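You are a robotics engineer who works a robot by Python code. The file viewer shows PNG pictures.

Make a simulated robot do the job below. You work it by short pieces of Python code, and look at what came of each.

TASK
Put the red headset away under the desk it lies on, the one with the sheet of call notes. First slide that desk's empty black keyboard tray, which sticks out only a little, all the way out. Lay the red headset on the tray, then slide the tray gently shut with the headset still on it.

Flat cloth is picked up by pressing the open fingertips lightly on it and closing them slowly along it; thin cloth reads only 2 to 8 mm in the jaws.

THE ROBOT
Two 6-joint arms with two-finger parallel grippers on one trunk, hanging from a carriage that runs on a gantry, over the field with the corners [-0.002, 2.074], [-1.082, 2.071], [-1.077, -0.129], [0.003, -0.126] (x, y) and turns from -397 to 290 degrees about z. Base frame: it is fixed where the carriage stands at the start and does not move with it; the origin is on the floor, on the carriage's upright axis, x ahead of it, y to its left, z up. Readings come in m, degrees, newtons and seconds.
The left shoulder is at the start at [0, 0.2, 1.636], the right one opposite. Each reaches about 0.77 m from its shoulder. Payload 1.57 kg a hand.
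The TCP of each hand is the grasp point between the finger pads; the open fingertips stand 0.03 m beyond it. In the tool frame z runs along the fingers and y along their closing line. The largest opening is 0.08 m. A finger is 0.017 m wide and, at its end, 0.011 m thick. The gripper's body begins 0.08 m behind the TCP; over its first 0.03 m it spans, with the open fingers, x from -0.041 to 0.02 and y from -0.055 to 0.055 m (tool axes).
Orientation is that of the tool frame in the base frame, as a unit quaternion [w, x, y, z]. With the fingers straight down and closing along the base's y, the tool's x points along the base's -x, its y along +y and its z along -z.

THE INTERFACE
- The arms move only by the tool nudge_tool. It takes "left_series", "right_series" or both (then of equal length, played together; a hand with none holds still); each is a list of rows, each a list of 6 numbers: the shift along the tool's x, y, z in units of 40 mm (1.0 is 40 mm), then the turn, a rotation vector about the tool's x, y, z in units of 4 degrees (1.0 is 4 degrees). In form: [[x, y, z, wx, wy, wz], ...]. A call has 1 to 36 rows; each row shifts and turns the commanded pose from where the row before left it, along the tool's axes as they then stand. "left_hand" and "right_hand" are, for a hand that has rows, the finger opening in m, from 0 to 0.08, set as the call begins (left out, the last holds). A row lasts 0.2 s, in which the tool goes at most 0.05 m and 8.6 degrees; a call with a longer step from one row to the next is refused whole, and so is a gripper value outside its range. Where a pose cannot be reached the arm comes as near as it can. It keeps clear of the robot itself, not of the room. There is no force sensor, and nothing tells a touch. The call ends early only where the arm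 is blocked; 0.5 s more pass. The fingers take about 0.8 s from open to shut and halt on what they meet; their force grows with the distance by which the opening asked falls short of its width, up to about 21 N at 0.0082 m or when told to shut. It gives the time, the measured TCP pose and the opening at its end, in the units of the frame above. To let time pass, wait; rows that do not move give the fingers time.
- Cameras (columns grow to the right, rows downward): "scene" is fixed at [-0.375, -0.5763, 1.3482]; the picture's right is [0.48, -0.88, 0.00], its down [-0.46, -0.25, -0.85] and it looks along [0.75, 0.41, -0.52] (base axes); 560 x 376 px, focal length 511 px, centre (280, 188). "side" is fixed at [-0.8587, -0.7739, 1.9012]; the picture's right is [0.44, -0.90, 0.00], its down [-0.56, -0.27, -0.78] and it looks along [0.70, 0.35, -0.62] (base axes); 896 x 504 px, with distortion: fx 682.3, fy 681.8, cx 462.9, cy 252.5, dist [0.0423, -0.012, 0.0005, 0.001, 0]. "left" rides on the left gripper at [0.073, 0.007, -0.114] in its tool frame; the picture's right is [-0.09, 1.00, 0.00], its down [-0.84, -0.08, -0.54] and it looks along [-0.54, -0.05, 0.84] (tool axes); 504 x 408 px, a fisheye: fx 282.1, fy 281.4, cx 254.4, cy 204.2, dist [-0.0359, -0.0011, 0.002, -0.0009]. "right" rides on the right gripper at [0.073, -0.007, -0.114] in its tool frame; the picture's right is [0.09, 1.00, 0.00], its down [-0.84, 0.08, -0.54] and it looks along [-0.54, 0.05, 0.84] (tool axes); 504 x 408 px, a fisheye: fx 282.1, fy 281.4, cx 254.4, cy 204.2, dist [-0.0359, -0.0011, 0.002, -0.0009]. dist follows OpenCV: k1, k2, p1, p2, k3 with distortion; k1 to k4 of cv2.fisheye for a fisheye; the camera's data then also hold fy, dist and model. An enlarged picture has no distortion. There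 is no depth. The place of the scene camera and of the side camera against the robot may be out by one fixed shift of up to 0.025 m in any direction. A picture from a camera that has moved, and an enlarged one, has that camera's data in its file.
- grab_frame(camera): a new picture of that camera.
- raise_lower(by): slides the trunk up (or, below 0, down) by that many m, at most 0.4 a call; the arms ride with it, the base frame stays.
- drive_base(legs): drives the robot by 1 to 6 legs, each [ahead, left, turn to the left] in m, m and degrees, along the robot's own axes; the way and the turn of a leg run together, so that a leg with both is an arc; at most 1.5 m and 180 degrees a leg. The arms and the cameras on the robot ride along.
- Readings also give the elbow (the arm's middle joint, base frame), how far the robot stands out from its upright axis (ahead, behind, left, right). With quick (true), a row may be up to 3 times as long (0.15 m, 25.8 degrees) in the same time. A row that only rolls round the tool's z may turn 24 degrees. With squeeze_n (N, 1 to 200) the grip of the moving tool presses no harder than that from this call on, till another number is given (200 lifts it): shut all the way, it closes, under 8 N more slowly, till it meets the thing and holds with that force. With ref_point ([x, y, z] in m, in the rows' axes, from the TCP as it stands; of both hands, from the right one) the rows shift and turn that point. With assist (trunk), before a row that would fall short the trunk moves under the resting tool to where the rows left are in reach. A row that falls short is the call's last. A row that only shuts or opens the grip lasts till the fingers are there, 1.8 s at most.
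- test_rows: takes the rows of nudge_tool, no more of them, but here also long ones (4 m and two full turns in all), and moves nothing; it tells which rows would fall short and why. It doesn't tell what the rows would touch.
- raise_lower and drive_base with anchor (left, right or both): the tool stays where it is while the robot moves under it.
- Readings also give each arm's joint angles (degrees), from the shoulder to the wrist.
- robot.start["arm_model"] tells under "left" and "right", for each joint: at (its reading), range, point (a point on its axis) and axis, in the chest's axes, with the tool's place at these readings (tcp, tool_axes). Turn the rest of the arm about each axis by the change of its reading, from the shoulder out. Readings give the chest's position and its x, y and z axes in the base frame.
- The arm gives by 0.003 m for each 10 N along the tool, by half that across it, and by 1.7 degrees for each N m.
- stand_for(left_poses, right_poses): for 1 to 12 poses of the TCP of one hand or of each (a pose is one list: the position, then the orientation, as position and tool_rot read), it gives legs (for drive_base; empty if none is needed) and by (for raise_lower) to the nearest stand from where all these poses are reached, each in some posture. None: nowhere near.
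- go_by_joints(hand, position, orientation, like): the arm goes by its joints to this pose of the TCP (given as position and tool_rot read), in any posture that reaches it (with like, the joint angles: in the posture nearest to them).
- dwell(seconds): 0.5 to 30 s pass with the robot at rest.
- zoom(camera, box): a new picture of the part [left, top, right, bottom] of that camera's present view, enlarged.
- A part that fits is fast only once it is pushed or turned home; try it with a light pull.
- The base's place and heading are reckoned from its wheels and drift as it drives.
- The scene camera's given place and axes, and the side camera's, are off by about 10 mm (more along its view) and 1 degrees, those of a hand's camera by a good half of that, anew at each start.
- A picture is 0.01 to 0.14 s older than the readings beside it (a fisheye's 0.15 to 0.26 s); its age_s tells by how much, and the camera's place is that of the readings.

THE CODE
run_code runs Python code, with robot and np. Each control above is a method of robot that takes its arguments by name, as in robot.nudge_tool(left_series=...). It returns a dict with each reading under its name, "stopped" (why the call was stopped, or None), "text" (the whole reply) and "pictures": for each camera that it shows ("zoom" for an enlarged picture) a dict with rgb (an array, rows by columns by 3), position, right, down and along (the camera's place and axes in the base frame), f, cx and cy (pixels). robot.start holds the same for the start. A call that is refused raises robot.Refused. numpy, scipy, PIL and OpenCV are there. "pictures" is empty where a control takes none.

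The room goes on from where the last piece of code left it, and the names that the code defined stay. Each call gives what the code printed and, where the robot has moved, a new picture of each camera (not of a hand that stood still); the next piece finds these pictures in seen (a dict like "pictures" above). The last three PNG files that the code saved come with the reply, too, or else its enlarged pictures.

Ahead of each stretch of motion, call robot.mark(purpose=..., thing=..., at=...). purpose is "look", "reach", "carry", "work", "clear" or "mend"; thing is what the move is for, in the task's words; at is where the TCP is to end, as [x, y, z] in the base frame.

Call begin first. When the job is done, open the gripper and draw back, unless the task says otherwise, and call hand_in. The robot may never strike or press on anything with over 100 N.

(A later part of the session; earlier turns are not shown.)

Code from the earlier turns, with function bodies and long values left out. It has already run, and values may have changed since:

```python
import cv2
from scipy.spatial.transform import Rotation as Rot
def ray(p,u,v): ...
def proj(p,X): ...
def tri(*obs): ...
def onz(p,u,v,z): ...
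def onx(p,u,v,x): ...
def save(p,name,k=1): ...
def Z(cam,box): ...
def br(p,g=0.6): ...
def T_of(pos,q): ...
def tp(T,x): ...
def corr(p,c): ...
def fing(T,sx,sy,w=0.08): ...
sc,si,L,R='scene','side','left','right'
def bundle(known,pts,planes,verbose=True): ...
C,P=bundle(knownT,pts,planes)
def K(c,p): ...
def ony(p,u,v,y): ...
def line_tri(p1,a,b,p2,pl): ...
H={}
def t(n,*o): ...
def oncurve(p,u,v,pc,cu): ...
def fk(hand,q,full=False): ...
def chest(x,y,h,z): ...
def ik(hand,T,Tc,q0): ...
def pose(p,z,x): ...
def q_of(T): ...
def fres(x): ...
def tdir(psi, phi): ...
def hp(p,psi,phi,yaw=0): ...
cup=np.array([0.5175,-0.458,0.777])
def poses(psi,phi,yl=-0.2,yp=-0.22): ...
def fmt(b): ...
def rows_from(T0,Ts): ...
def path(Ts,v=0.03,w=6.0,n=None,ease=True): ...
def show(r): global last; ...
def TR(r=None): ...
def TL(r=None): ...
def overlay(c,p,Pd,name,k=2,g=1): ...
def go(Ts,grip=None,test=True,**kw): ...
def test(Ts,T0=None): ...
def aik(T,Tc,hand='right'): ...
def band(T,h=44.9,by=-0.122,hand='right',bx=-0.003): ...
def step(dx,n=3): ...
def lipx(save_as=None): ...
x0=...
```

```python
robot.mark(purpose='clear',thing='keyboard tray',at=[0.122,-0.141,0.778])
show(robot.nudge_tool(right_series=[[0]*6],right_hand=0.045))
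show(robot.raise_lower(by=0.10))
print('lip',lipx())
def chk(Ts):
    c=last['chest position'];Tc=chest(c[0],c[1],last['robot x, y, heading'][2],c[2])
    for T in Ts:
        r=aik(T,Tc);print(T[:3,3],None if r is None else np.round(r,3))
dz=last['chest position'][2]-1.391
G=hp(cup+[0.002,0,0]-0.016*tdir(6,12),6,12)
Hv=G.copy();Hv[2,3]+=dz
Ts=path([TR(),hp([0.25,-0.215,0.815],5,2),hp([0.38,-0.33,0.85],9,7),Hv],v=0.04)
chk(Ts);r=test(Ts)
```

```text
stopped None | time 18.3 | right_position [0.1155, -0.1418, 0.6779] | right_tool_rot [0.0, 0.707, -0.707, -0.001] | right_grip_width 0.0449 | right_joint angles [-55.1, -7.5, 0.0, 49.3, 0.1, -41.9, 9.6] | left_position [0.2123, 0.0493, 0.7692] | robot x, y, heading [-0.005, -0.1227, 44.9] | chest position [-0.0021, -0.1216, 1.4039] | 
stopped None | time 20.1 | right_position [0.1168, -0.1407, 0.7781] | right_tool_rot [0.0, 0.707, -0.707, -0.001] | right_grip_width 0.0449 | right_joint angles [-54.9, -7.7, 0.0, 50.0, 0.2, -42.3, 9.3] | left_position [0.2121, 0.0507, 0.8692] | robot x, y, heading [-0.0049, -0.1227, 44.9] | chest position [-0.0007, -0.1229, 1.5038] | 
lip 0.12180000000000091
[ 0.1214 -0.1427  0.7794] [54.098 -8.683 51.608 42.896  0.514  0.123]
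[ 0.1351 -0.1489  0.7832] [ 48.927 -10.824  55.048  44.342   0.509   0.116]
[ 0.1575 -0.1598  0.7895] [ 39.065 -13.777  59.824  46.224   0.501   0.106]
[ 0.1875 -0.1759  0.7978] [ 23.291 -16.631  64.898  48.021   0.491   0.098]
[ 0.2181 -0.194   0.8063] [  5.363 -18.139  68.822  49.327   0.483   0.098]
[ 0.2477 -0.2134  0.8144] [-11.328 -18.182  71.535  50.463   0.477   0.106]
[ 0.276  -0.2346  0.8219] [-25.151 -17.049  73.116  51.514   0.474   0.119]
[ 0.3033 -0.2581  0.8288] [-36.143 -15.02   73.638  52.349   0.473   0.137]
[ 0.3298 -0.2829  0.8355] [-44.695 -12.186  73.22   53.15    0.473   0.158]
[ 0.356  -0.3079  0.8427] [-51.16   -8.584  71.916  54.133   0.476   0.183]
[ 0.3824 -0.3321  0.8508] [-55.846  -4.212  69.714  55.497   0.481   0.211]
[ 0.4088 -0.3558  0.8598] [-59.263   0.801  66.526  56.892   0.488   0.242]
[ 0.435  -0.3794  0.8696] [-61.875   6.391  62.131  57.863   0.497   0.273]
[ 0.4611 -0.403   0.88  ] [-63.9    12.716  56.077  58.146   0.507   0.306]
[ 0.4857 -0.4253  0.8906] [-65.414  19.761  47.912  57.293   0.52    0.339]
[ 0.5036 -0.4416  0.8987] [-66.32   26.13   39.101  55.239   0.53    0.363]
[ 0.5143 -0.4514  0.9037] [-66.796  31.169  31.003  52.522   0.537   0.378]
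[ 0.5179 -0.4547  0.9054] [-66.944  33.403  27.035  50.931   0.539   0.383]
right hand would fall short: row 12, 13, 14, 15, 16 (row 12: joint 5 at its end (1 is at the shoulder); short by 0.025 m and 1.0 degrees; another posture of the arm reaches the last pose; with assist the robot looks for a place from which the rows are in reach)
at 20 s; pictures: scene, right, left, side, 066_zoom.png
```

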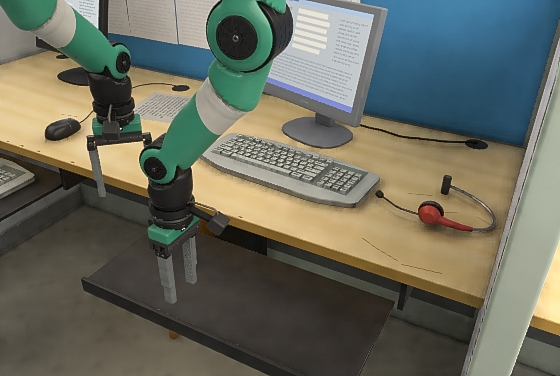

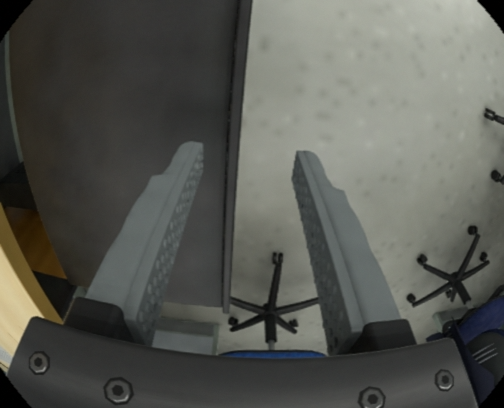

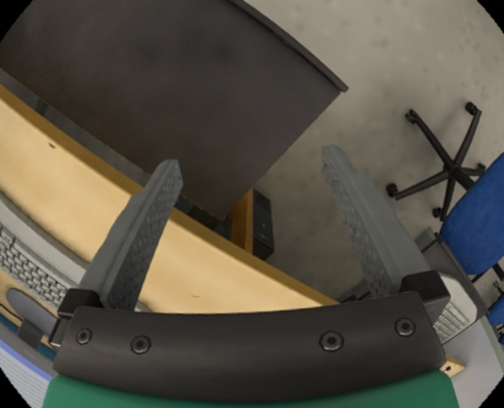

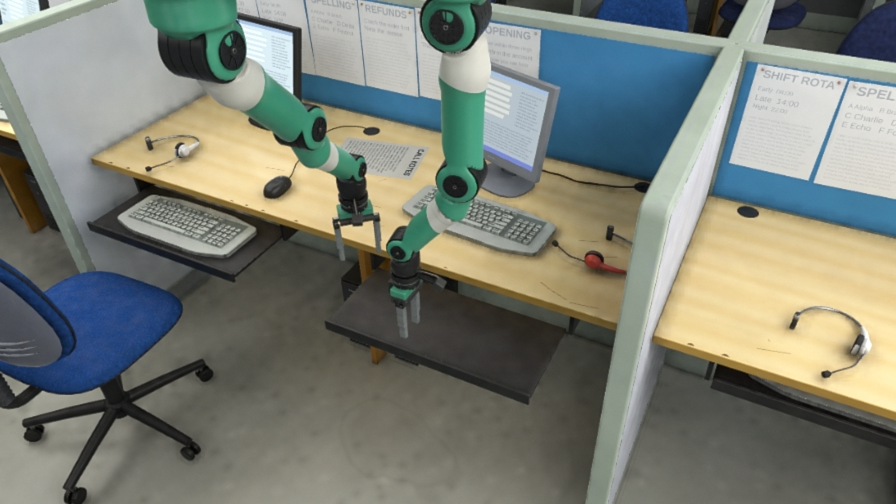

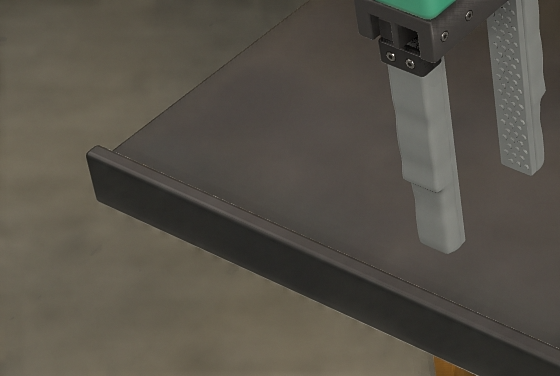

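```python
dz=last['chest position'][2]-1.390
G=hp(cup+[0.002,0,0]-0.016*tdir(5,12),5,12)
Hv=G.copy();Hv[2,3]+=dz
Ts=path([TR(),hp([0.26,-0.215,0.812],6,2),hp([0.38,-0.33,0.836],11,7),hp([0.465,-0.408,0.866],11,10),Hv],v=0.04)
chk(Ts);r=test(Ts)
if not any('fall short' in k for k in r):
    robot.mark(purpose='reach',thing='red headset',at=[float(v) for v in G[:3,3]])
    go(Ts,grip=0.066)
```

```text
[ 0.1217 -0.1424  0.7793] [53.997 -8.631 51.531 42.863  0.514  0.123]
[ 0.1361 -0.1479  0.7829] [ 48.559 -10.62   54.753  44.217   0.509   0.117]
[ 0.1596 -0.1579  0.7887] [ 38.417 -13.326  59.186  45.935   0.502   0.108]
[ 0.1909 -0.1731  0.7963] [ 22.717 -15.862  63.79   47.45    0.493   0.101]
[ 0.2225 -0.1908  0.8037] [  5.387 -17.099  67.183  48.329   0.487   0.102]
[ 0.2527 -0.21    0.8104] [-10.61  -16.975  69.313  48.835   0.482   0.109]
[ 0.2812 -0.2313  0.8163] [-24.099 -15.803  70.28   49.033   0.48    0.122]
[ 0.308  -0.2562  0.8212] [-35.415 -13.883  70.153  48.717   0.48    0.137]
[ 0.3339 -0.2829  0.8259] [-44.678 -11.148  69.042  48.301   0.483   0.156]
[ 0.3596 -0.3099  0.8311] [-51.806  -7.523  67.008  48.278   0.487   0.179]
[ 0.3857 -0.3354  0.8375] [-56.814  -2.943  64.036  49.034   0.493   0.207]
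[ 0.4125 -0.3602  0.8452] [-60.45    2.342  60.037  49.799   0.5     0.239]
[ 0.4391 -0.3846  0.8546] [-63.194   8.047  55.147  50.131   0.509   0.27 ]
[ 0.465 -0.408  0.866] [-65.222  13.955  49.678  50.115   0.517   0.301]
[ 0.4884 -0.4288  0.8808] [-66.292  20.738  43.123  51.387   0.526   0.335]
[ 0.5051 -0.4434  0.8944] [-66.596  27.486  35.291  52.332   0.533   0.363]
[ 0.5149 -0.4519  0.9033] [-66.69   32.976  27.371  51.356   0.539   0.381]
[ 0.5181 -0.4547  0.9064] [-66.716  35.542  23.032  50.094   0.541   0.386]
every row is in reach
stopped None | time 24.2 | right_position [0.5198, -0.4531, 0.9085] | right_tool_rot [-0.046, -0.7, 0.704, -0.107] | right_grip_width 0.066 | right_joint angles [65.9, 35.5, 0.0, 23.7, -12.5, -50.7, -103.5] | left_position [0.2124, 0.0507, 0.8694] | robot x, y, heading [-0.0049, -0.1227, 44.9] | chest position [-0.0006, -0.1228, 1.5039] | 
err base [0.0017 0.0016 0.0021] deg [-0.0015  0.4292 -0.2184]
at 24 s; pictures: scene, right, side
```

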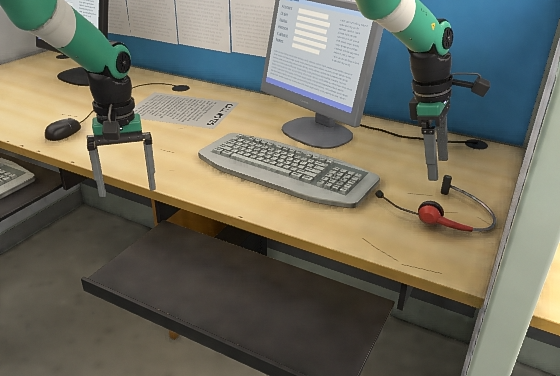

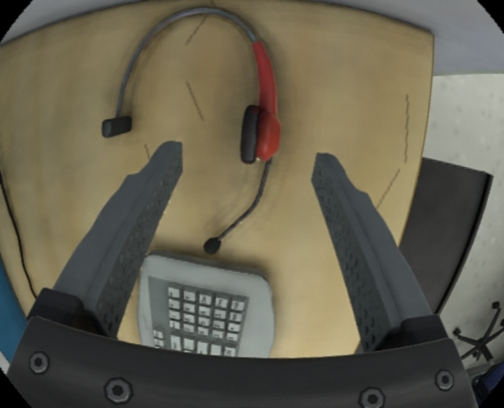

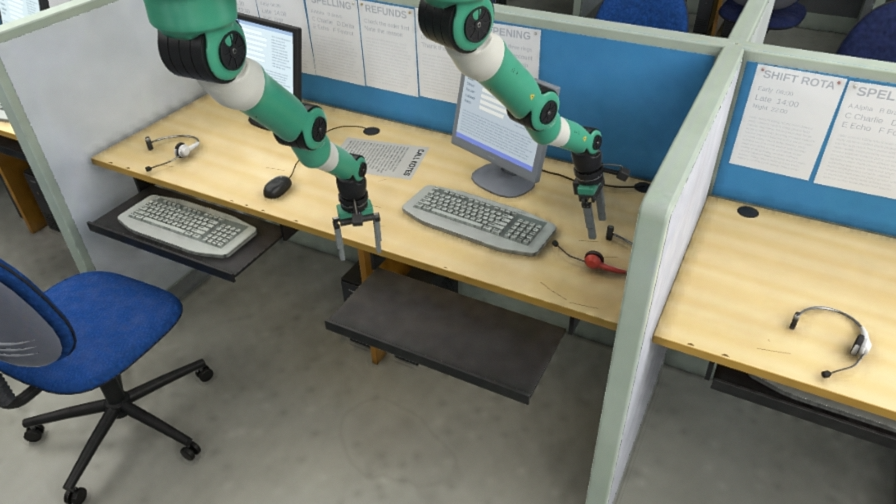

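```python
S3=dict(seen);TR3=TR()
zr3=Z('right',[200,70,320,200])
Tn=TR3.copy();Tn[2,3]=G[2,3]
Pd={'cup':cup,'face':H['face'],'boom':H['boom'],'sl':H['sleeve0']}
for sy in(-1,1):
    for sx in (-1,1): Pd['t%d%d'%(sx,sy)]=fing(Tn,sx,sy,0.066)
overlay(R,zr3,Pd,'a.png',2,0.8)
overlay(R,S3['right'],{**P,**H},'b.png',2,0.8)
kc=K(sc,S3['scene'])
zt=Z('scene',[140,200,420,330]);save(br(zt,0.6),'c.png',2)
```

```text
cup (549, 570) face (675, 585) boom (627, 716) sl (623, 405) t-1-1 (254, 582) t1-1 (258, 451) t-11 (760, 626) t11 (783, 498) 
A (854, 323) B (672, 790) Abot (838, 315) Bbot (670, 772) mic (436, 498) scr1 (712, 483) scr2 (805, 343) spot (687, 746) scr3 (331, 390) scr4 (299, 292) boom (557, 317) bandpad (246, 237) kc (305, 556) k0 (467, 680) kctrl (463, 710) kf12 (320, 672) face (570, 281) sleeve_end (524, 89) sleeve0 (555, 232) padtop (221, 261) elbow (517, 407)
at 24 s; pictures: a.png, b.png, c.png
```

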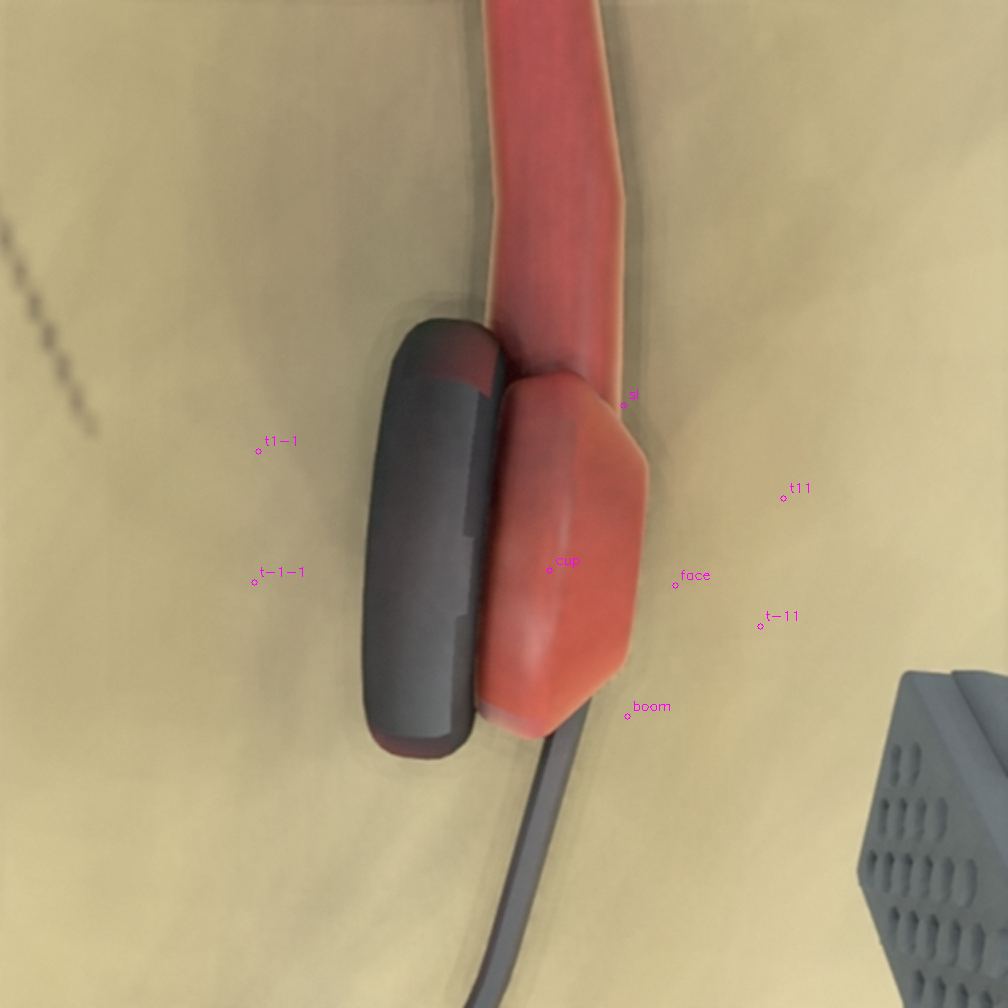

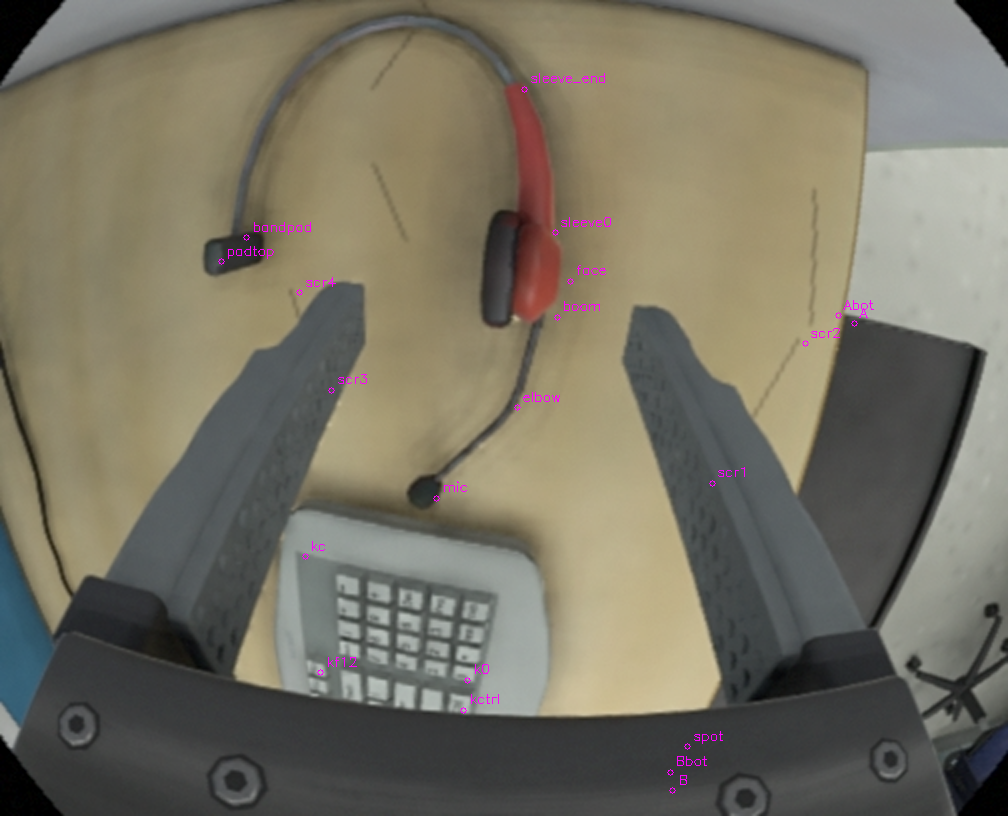

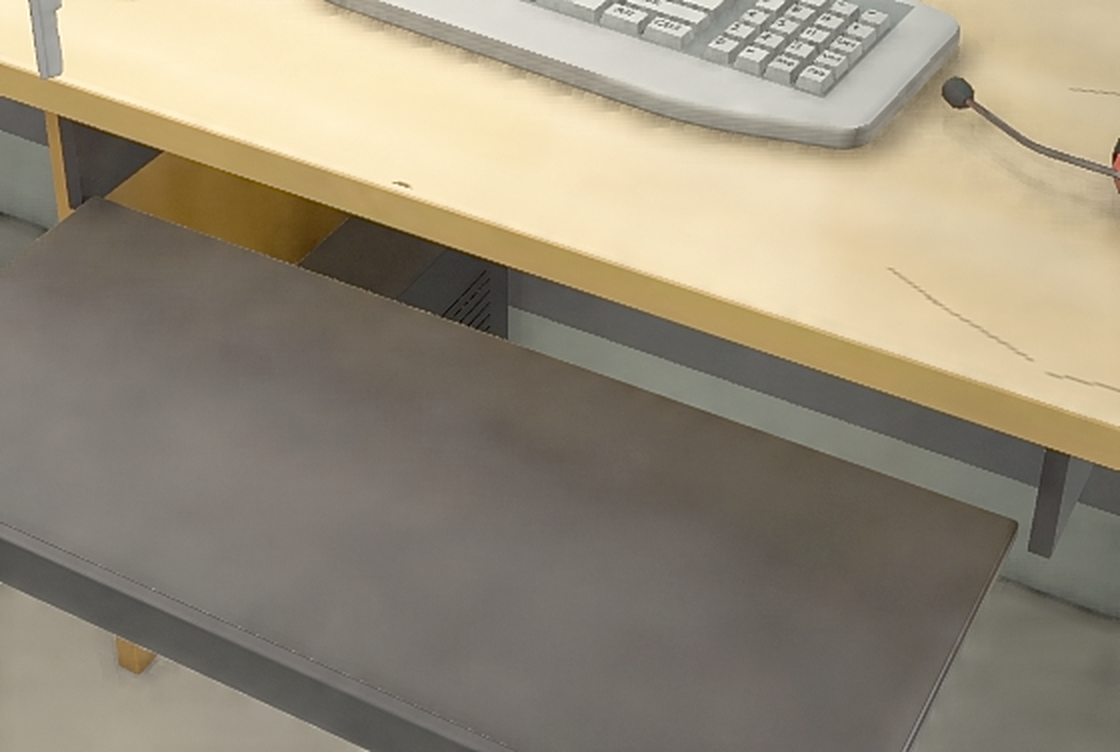

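```python
q=K(sc,zt);print('tray back',onz(q,97/2,197/2,0.6465),onz(q,1017/2,521/2,0.6465))
print(G[:3,3])
robot.mark(purpose='reach',thing='red headset',at=[0.5198,-0.4535,0.793])
show(robot.raise_lower(by=-0.115))
zr4=Z('right',[140,60,360,280]);zs4=Z('scene',[390,150,510,245])
save(zr4,'a.png',1.5);save(zs4,'b.png',1.6)
```

```text
tray back [0.3787 0.1238 0.6465] [ 0.3821 -0.4445  0.6465]
[ 0.5181 -0.4547  0.7926]
stopped None | time 26.1 | right_position [0.5192, -0.4523, 0.7939] | right_tool_rot [-0.046, -0.7, 0.704, -0.107] | right_grip_width 0.066 | right_joint angles [65.9, 36.0, 0.0, 22.6, -12.6, -50.1, -103.4] | left_position [0.2119, 0.0493, 0.7547] | robot x, y, heading [-0.0049, -0.1227, 44.9] | chest position [-0.0016, -0.1225, 1.3897] |
at 26 s; pictures: scene, right, left, side, a.png, b.png
```

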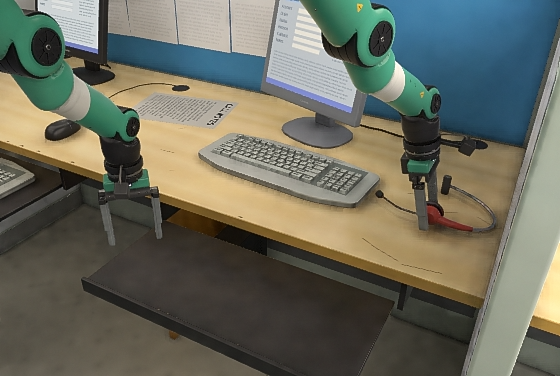

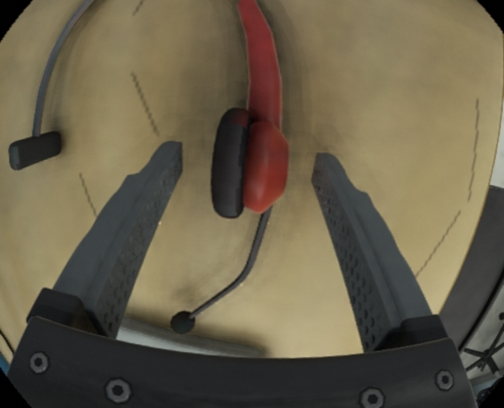

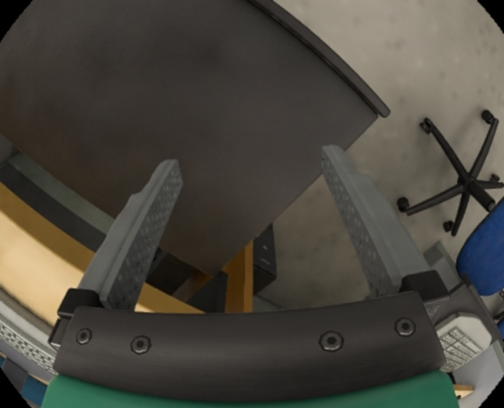

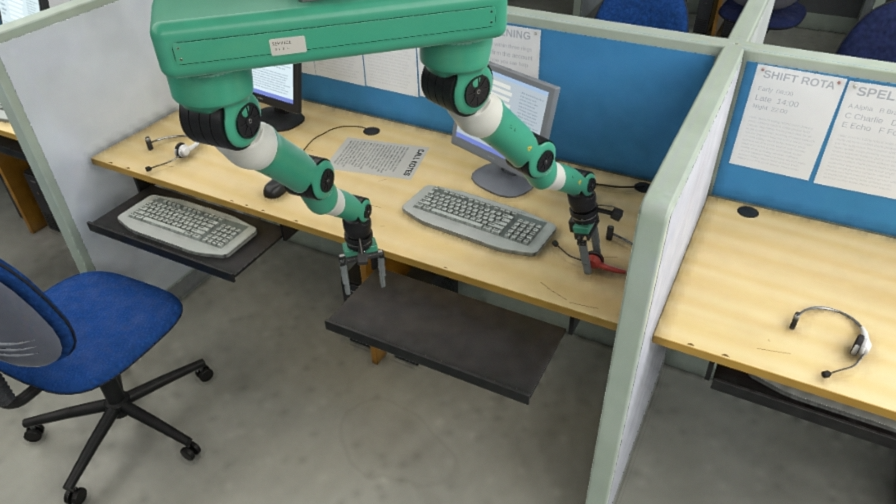

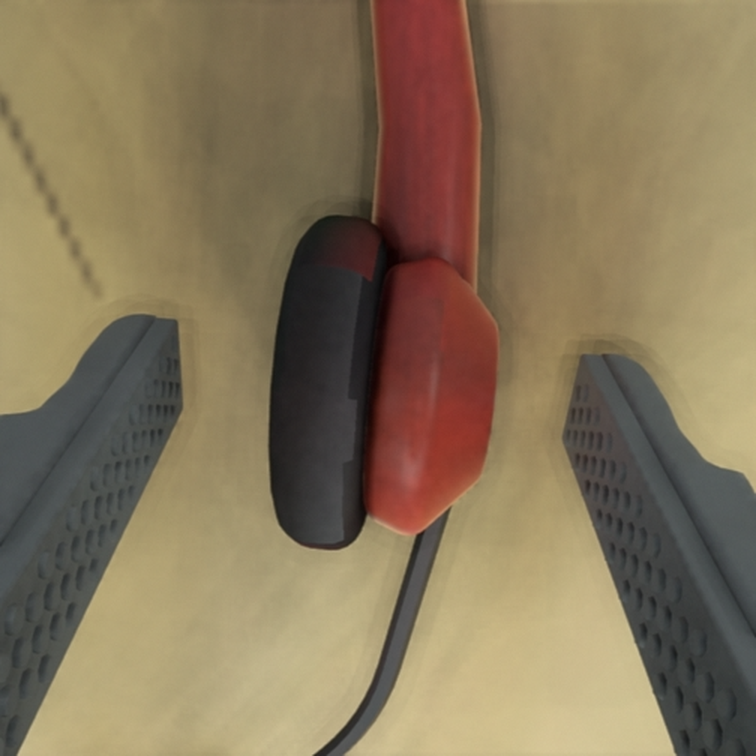

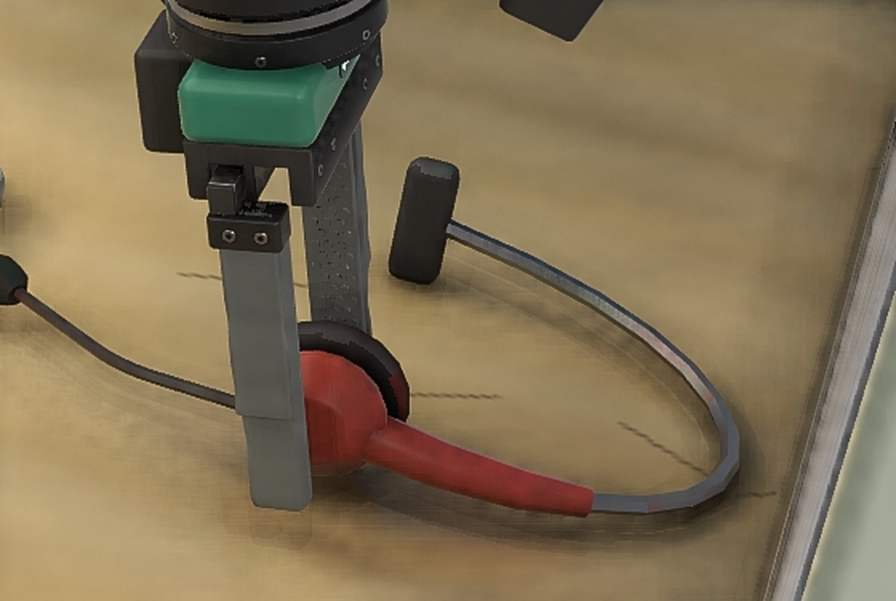

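```python
show(robot.nudge_tool(right_series=[[0]*6],right_hand=0.0))
zs5=Z('scene',[370,140,510,245]);save(zs5,'a.png',1.6)
```

```text
stopped None | time 27.1 | right_position [0.5203, -0.4516, 0.7926] | right_tool_rot [-0.046, -0.701, 0.704, -0.107] | right_grip_width 0.0266 | right_joint angles [65.9, 36.4, 0.0, 21.5, -12.8, -49.4, -103.2] | left_position [0.2117, 0.0493, 0.7544] | robot x, y, heading [-0.0049, -0.1227, 44.9] | chest position [-0.0016, -0.1224, 1.3896] |
at 27 s; pictures: scene, right, side, a.png
```

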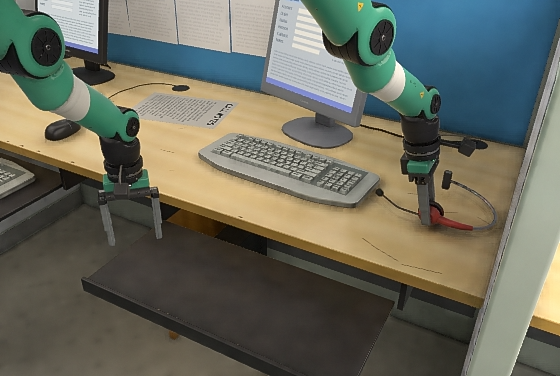

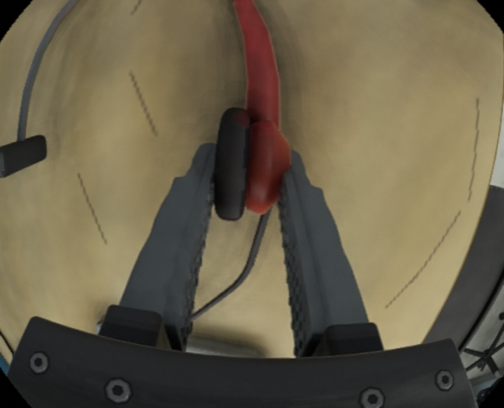

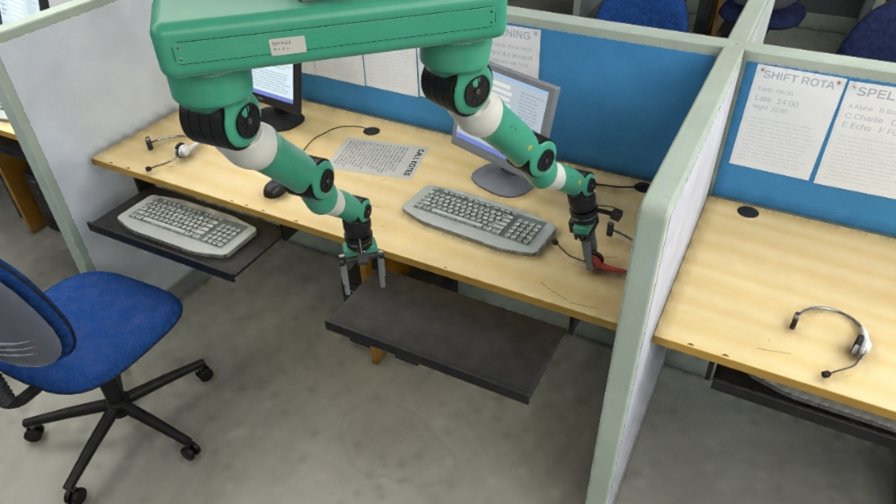

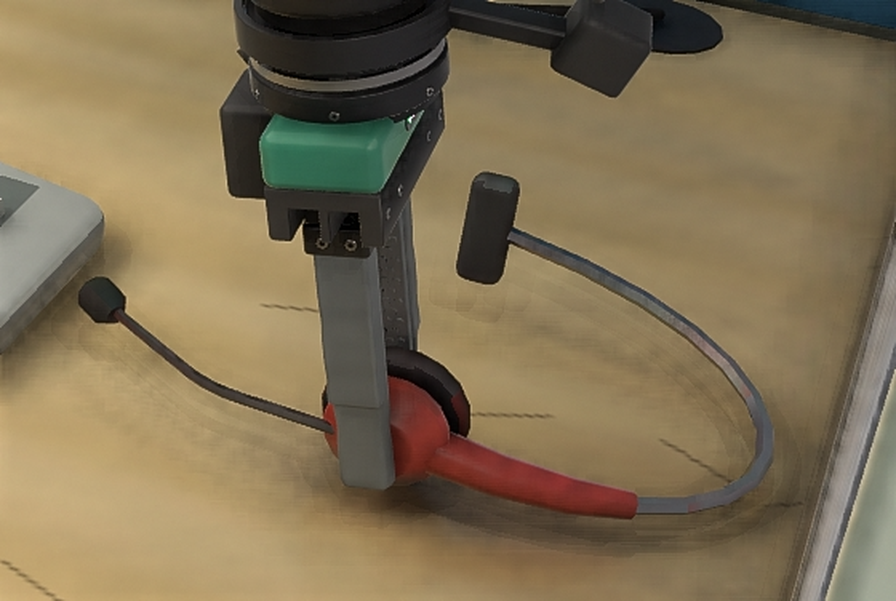

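```python
TG=TR()
robot.mark(purpose='carry',thing='red headset',at=[0.174,-0.2,0.688])
show(robot.raise_lower(by=0.14))
S5=dict(seen)
zs6=Z('scene',[370,70,530,190]);save(zs6,'a.png',1.8)
zi6=Z('side',[545,150,675,250]);save(zi6,'b.png',1.2)
zr6=Z('right',[0,0,330,340]);save(zr6,'c.png',1.6)
```

```text
stopped None | time 29.4 | right_position [0.5194, -0.452, 0.9336] | right_tool_rot [-0.046, -0.7, 0.704, -0.107] | right_grip_width 0.0266 | right_joint angles [65.9, 35.8, 0.0, 22.9, -12.6, -50.2, -103.4] | left_position [0.2111, 0.0506, 0.8938] | robot x, y, heading [-0.0049, -0.1227, 44.9] | chest position [-0.0018, -0.123, 1.5292] |
at 29 s; pictures: scene, right, left, side, a.png, b.png, c.png
```

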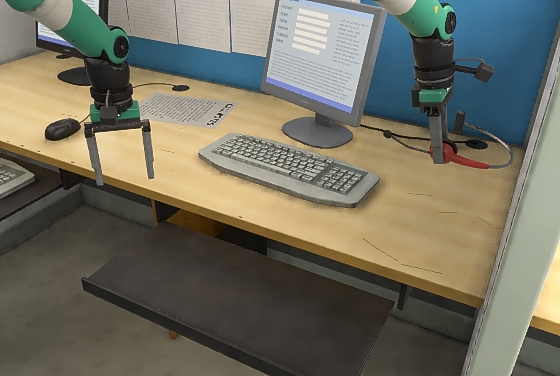

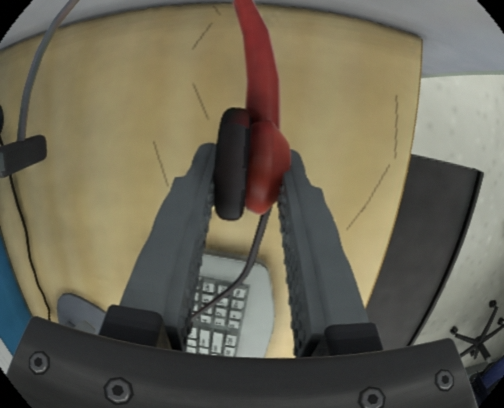

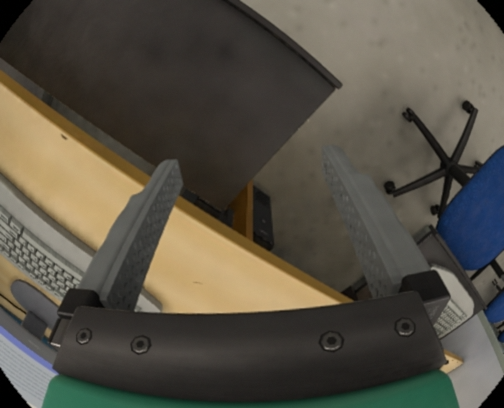

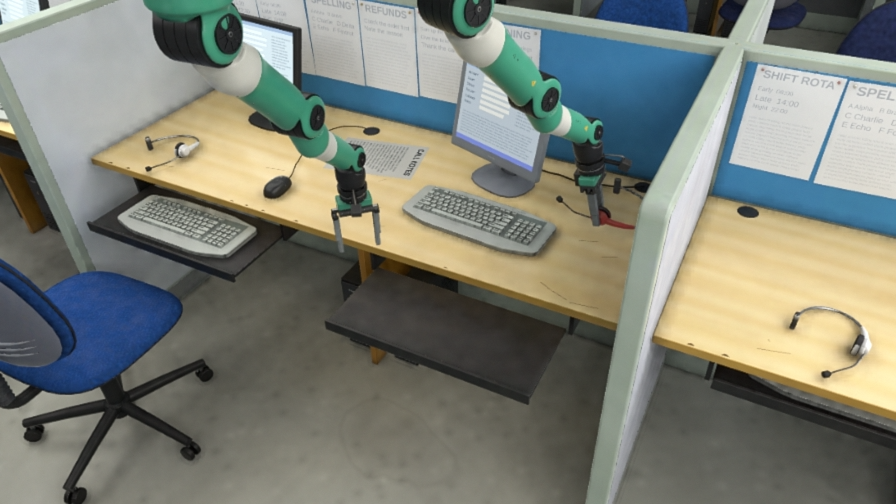

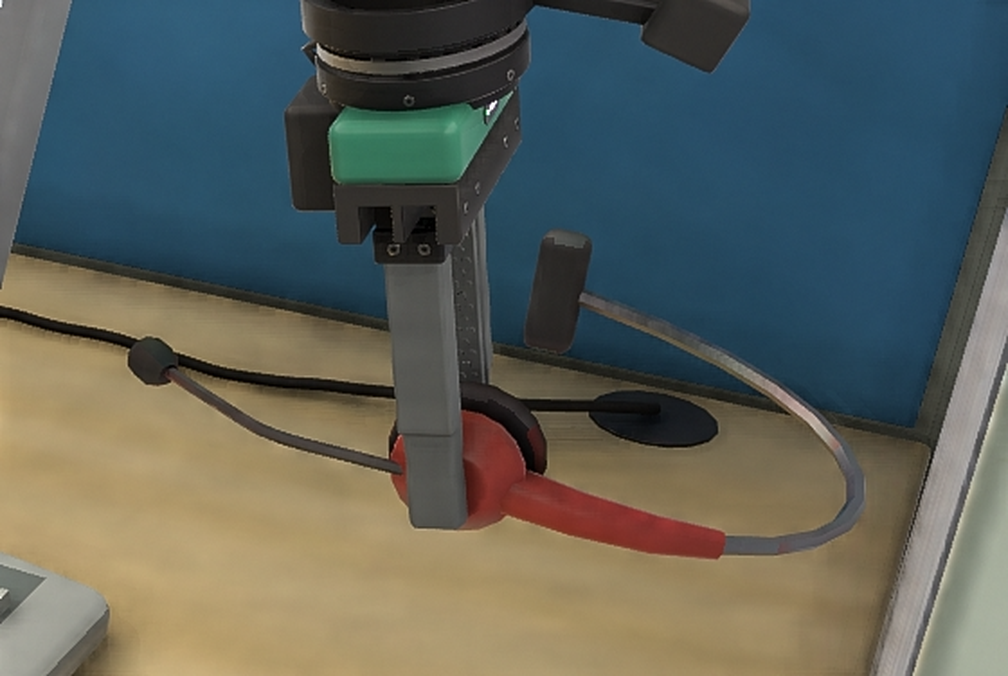

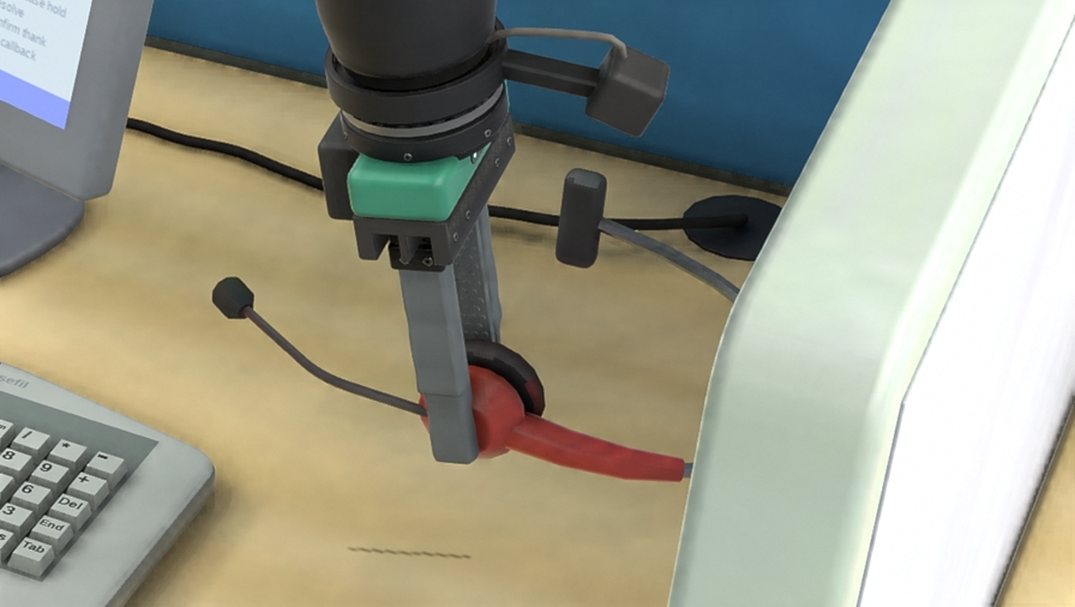

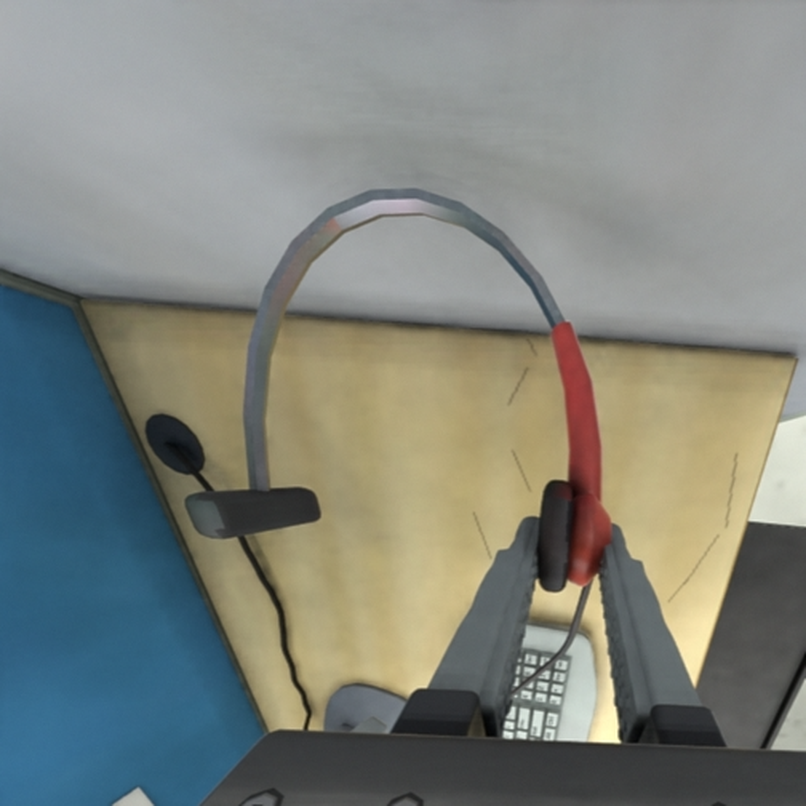

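```python
a,b,c=K(sc,zs6),K(si,zi6),K(R,zr6)
T5=TR()
N={'bandpad':tri((a,581/1.8,298/1.8),(b,601/1.2,225/1.2),(c,259/1.6,491/1.6)),
'padtop':tri((a,567/1.8,238/1.8),(b,586/1.2,177/1.2),(c,203/1.6,515/1.6)),
'sleeve_end':tri((a,722/1.8,545/1.8),(b,683/1.2,470/1.2),(c,561/1.6,325/1.6)),
'mic':tri((a,152/1.8,361/1.8),(b,233/1.2,298/1.2)),
'boom':tri((a,402/1.8,470/1.8),(b,426/1.2,412/1.2)),
'sleeve0':tri((a,515/1.8,494/1.8),(b,516/1.2,432/1.2))}
for n in N: print(n,N[n],N[n][0]-H[n]-[0,0,0.14])
A_=np.array([H[n] for n in N]);B_=np.array([N[n][0] for n in N])
Rr,_=Rot.align_vectors(B_-B_.mean(0),A_-A_.mean(0));print('rot from rest',np.degrees(Rr.as_rotvec()))
print('cup now',B_.mean(0)+Rr.apply(cup-A_.mean(0)),'tcp',T5[:3,3])
```

```text
bandpad (array([ 0.6644, -0.4674,  0.9226]), [0.0005, 0.0015, 0.0015]) [0.0083 0.0011 0.0083]
padtop (array([ 0.661 , -0.459 ,  0.9459]), [0.0008, 0.0015, 0.0022]) [0.0039 0.0001 0.0096]
sleeve_end (array([ 0.5339, -0.5433,  0.9019]), [0.001, 0.0014, 0.0024]) [ 0.0035 -0.0005 -0.0008]
mic (array([ 0.5576, -0.3397,  0.9104]), [0.0001, 0.0001]) [0.0016 0.0002 0.0028]
boom (array([ 0.5071, -0.4415,  0.9151]), [0.0002, 0.0002]) [ 0.0011 -0.0001 -0.0022]
sleeve0 (array([ 0.5123, -0.4778,  0.9133]), [0.0002, 0.0002]) [ 0.0013 -0.     -0.0021]
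rot from rest [ 0.5577 -3.9487  0.4925]
cup now [ 0.5208 -0.4583  0.916 ] tcp [ 0.5194 -0.452   0.9336]
at 29 s; pictures: none, as the robot has not moved
```

```python
Pl=hp([0.178,-0.2,0.689],1.2,12)
print('band',band(Pl))
Hp=Pl.copy();Hp[2,3]=0.689+(last['chest position'][2]-1.415)
Ts=path([TR(),hp([0.465,-0.405,0.892],11,12),hp([0.38,-0.33,0.862],11,12),hp([0.275,-0.245,0.83],7,12),Hp],v=0.032)
chk(Ts);r=test(Ts)
# headset clearance along the way
Tinv=np.linalg.inv(T5)
body={'padbot':N['bandpad'][0]+[0.006,0.006,-0.023],'cupbot':np.array([0.53,-0.458,0.889]),'band':np.array([0.59,-0.58,0.897]),'mic':N['mic'][0]-[0,0,0.009]}
bodyT={k:tp(Tinv,v) for k,v in body.items()}
for T in Ts[-10:]: print({k:tp(T,v).round(3).tolist() for k,v in bodyT.items()})
```

```text
band (np.float64(1.408), np.float64(1.438))
[ 0.517  -0.4499  0.9313] [-65.914  33.198  27.571  51.912   0.539   0.383]
[ 0.5096 -0.4436  0.9244] [-65.713  28.898  33.847  52.759   0.535   0.369]
[ 0.4971 -0.4328  0.9135] [-65.29   23.341  40.624  52.264   0.528   0.347]
[ 0.4792 -0.4174  0.9003] [-64.357  17.261  46.728  50.614   0.521   0.318]
[ 0.4591 -0.3998  0.8891] [-62.585  12.138  51.343  49.884   0.515   0.292]
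[ 0.4381 -0.3812  0.8806] [-60.14    7.392  55.627  49.849   0.508   0.266]
[ 0.4166 -0.362   0.8734] [-57.069   2.835  59.473  49.716   0.501   0.241]
[ 0.3948 -0.3427  0.8667] [-53.295  -1.333  62.446  49.301   0.496   0.216]
[ 0.3729 -0.3239  0.8597] [-48.706  -4.919  64.225  48.568   0.493   0.192]
[ 0.3512 -0.3047  0.8528] [-42.762  -7.711  64.943  48.387   0.491   0.172]
[ 0.3293 -0.2855  0.8461] [-35.399  -9.725  64.814  48.954   0.491   0.155]
[ 0.307  -0.2671  0.8394] [-26.846 -11.048  63.945  49.997   0.493   0.142]
[ 0.2839 -0.2505  0.8326] [-17.377 -11.804  62.42   51.112   0.496   0.131]
[ 0.2596 -0.2362  0.8256] [ -7.077 -12.069  60.27   52.      0.5     0.122]
[ 0.2343 -0.2231  0.8185] [  4.06  -11.618  57.372  52.671   0.505   0.117]
[ 0.2102 -0.2122  0.8118] [ 14.582 -10.525  53.961  52.716   0.511   0.115]
[ 0.1924 -0.2052  0.8071] [22.086 -9.32  50.975 52.212  0.515  0.115]
[ 0.1816 -0.2013  0.8042] [26.501 -8.417 48.924 51.641  0.518  0.116]
[ 0.178  -0.2     0.8032] [27.953 -8.084 48.19  51.4    0.519  0.116]
every row is in reach
{'padbot': [0.505, -0.314, 0.834], 'cupbot': [0.366, -0.31, 0.809], 'band': [0.425, -0.433, 0.822], 'mic': [0.393, -0.192, 0.825]}
{'padbot': [0.483, -0.295, 0.825], 'cupbot': [0.344, -0.291, 0.802], 'band': [0.402, -0.413, 0.814], 'mic': [0.37, -0.173, 0.818]}
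{'padbot': [0.46, -0.277, 0.815], 'cupbot': [0.32, -0.273, 0.795], 'band': [0.379, -0.395, 0.806], 'mic': [0.347, -0.155, 0.811]}
{'padbot': [0.436, -0.26, 0.805], 'cupbot': [0.296, -0.256, 0.788], 'band': [0.356, -0.378, 0.798], 'mic': [0.324, -0.138, 0.803]}
{'padbot': [0.411, -0.246, 0.795], 'cupbot': [0.271, -0.242, 0.781], 'band': [0.331, -0.364, 0.79], 'mic': [0.299, -0.124, 0.795]}
{'padbot': [0.385, -0.233, 0.784], 'cupbot': [0.245, -0.229, 0.774], 'band': [0.304, -0.351, 0.781], 'mic': [0.273, -0.111, 0.787]}
{'padbot': [0.36, -0.222, 0.774], 'cupbot': [0.219, -0.218, 0.767], 'band': [0.279, -0.34, 0.772], 'mic': [0.248, -0.1, 0.779]}
{'padbot': [0.342, -0.215, 0.766], 'cupbot': [0.201, -0.211, 0.762], 'band': [0.261, -0.333, 0.766], 'mic': [0.229, -0.093, 0.774]}
{'padbot': [0.33, -0.211, 0.761], 'cupbot': [0.189, -0.207, 0.759], 'band': [0.249, -0.329, 0.762], 'mic': [0.218, -0.089, 0.771]}
{'padbot': [0.326, -0.21, 0.759], 'cupbot': [0.186, -0.206, 0.758], 'band': [0.246, -0.328, 0.761], 'mic': [0.214, -0.088, 0.769]}
at 29 s; pictures: scene, side
```

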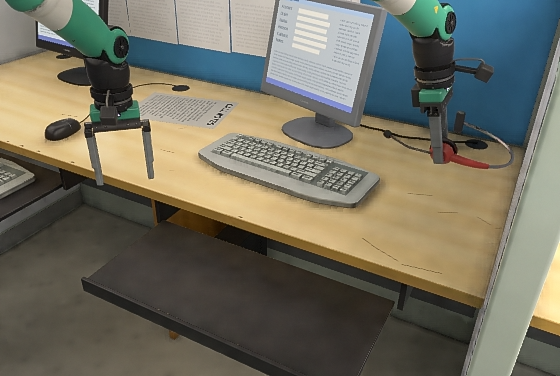

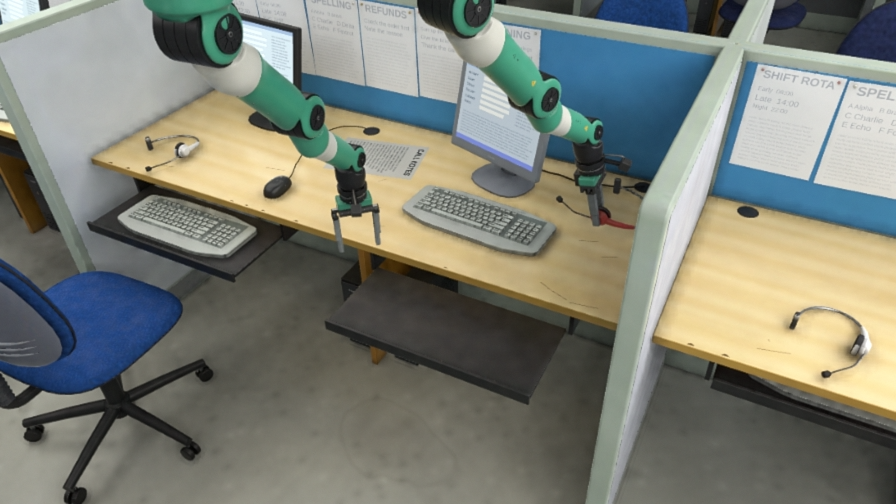

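```python
Pl=hp([0.175,-0.2,0.689],1.2,12)
Hp=Pl.copy();Hp[2,3]=0.806
Ts=path([TR(),hp([0.465,-0.405,0.892],11,12),hp([0.38,-0.33,0.862],11,12),hp([0.275,-0.245,0.831],7,12),Hp],v=0.032)
r=test(Ts)
if not any('fall short' in k for k in r):
    robot.mark(purpose='carry',thing='red headset',at=[0.175,-0.2,0.689])
    go(Ts)
    T=TR();print({k:tp(T,v).round(3).tolist() for k,v in bodyT.items()})
    Pd={k:tp(T,v) for k,v in bodyT.items()}
    for i,y in enumerate((-0.3,-0.25,-0.2,-0.15,-0.1)):
        Pd['d%d'%i]=[0.349,y,0.751];Pd['l%d'%i]=[0.134,y,0.657]
    overlay(R,seen['right'],Pd,'a.png',2,0.7)
```

```text
every row is in reach
stopped None | time 33.7 | right_position [0.174, -0.2014, 0.8061] | right_tool_rot [-0.063, -0.703, 0.704, -0.082] | right_grip_width 0.0266 | right_joint angles [-29.7, -9.5, 0.0, 50.9, -5.7, -52.6, -11.7] | left_position [0.2114, 0.0505, 0.8941] | robot x, y, heading [-0.0049, -0.1227, 44.9] | chest position [-0.0019, -0.123, 1.5293] | 
err base [-0.001  -0.0014  0.0001] deg [ 0.348  -0.233  -0.0057]
{'padbot': [0.323, -0.211, 0.763], 'cupbot': [0.182, -0.207, 0.761], 'band': [0.242, -0.329, 0.764], 'mic': [0.21, -0.089, 0.773]}
padbot (757, 657) cupbot (893, 648) band (905, 527) mic (816, 747) d0 (761, 549) l0 (919, 497) d1 (739, 607) l1 (901, 542) d2 (718, 656) l2 (882, 583) d3 (698, 698) l3 (863, 621) d4 (681, 733) l4 (844, 655)
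at 34 s; pictures: scene, right, side, a.png
```

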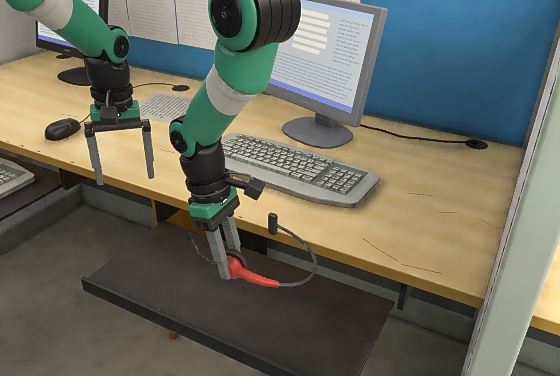

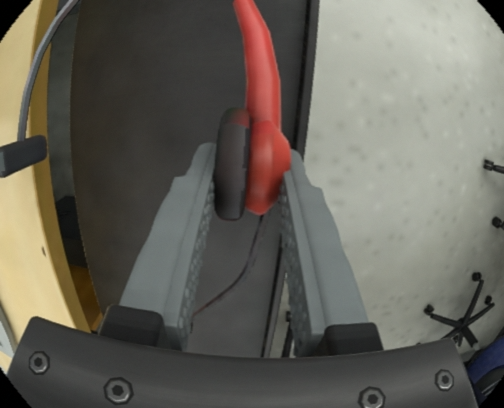

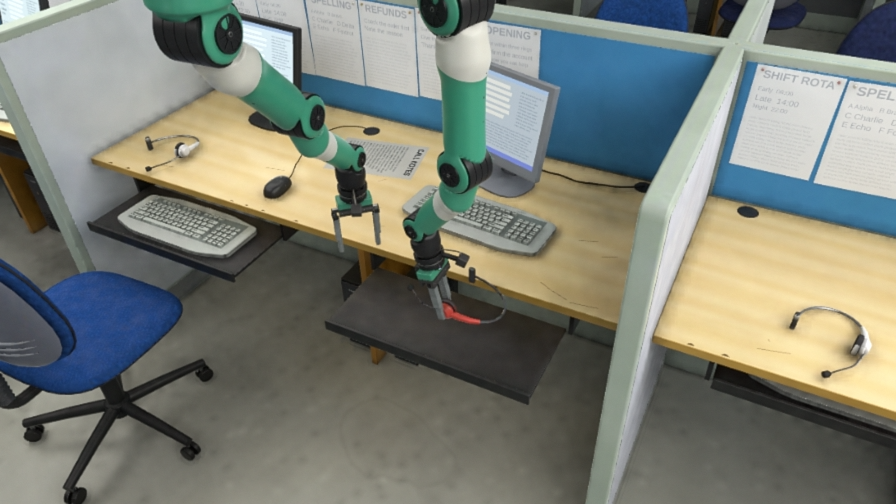

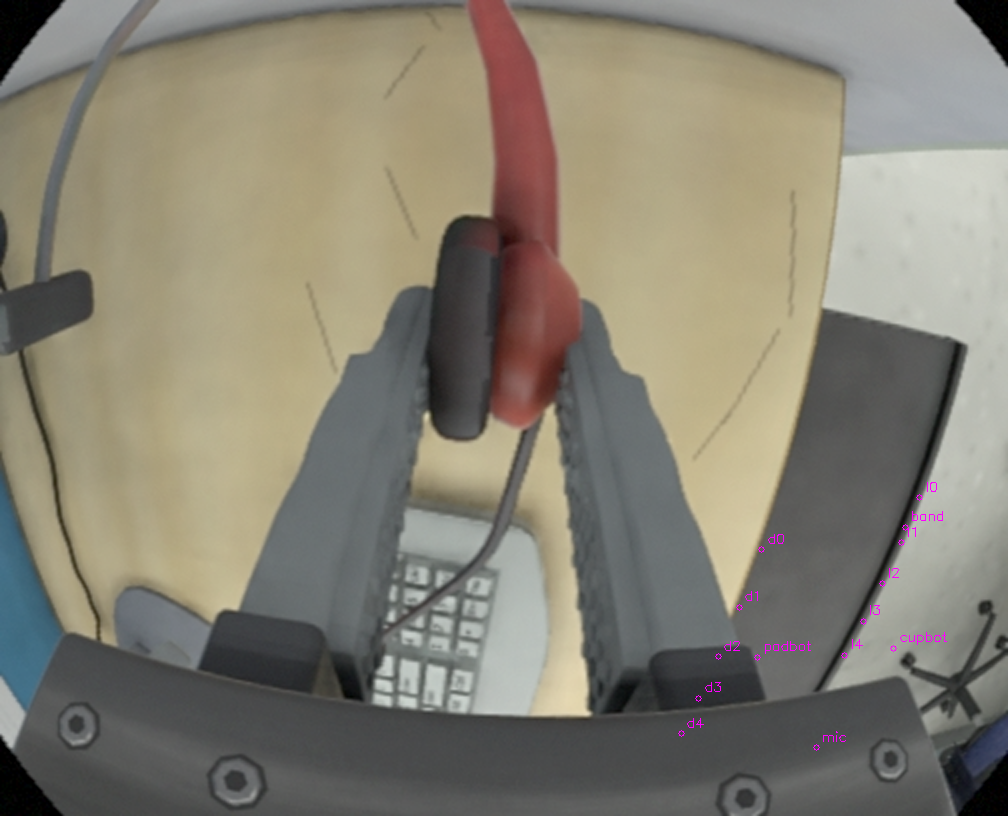

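```python
zs7=Z('scene',[180,190,340,300]);save(br(zs7,0.8),'a.png',1.8)
zr7=Z('right',[0,90,130,290]);save(zr7,'b.png',1.6)
zl7=Z('left',[0,0,200,200])
Pd={k:tp(T,v) for k,v in bodyT.items()}
Pd['padtop']=tp(T@Tinv,N['padtop'][0]);Pd['bandpad']=tp(T@Tinv,N['bandpad'][0])
for i,y in enumerate((-0.3,-0.25,-0.2,-0.15,-0.1)):
    Pd['d%d'%i]=[0.349,y,0.751];Pd['u%d'%i]=[0.349,y,0.726];Pd['l%d'%i]=[0.134,y,0.657]
overlay(sc,zs7,Pd,'a.png',1.8,0.8);overlay(R,zr7,Pd,'b.png',1.6,0.8)
```

```text
padbot (600, 268) cupbot (347, 528) band (832, 538) mic (67, 315) padtop (586, 154) bandpad (611, 221) d0 (892, 340) u0 (887, 404) d1 (748, 293) u1 (745, 356) d2 (610, 247) u2 (609, 309) d3 (478, 204) u3 (478, 265) d4 (350, 161) u4 (352, 222) 
padbot (394, 271) padtop (148, 316) bandpad (288, 249) d1 (267, 56) u1 (383, 77) d2 (340, 302) u2 (435, 289) d3 (397, 498) u3 (478, 464) d4 (444, 658) u4 (513, 610)
at 34 s; pictures: a.png, b.png
```

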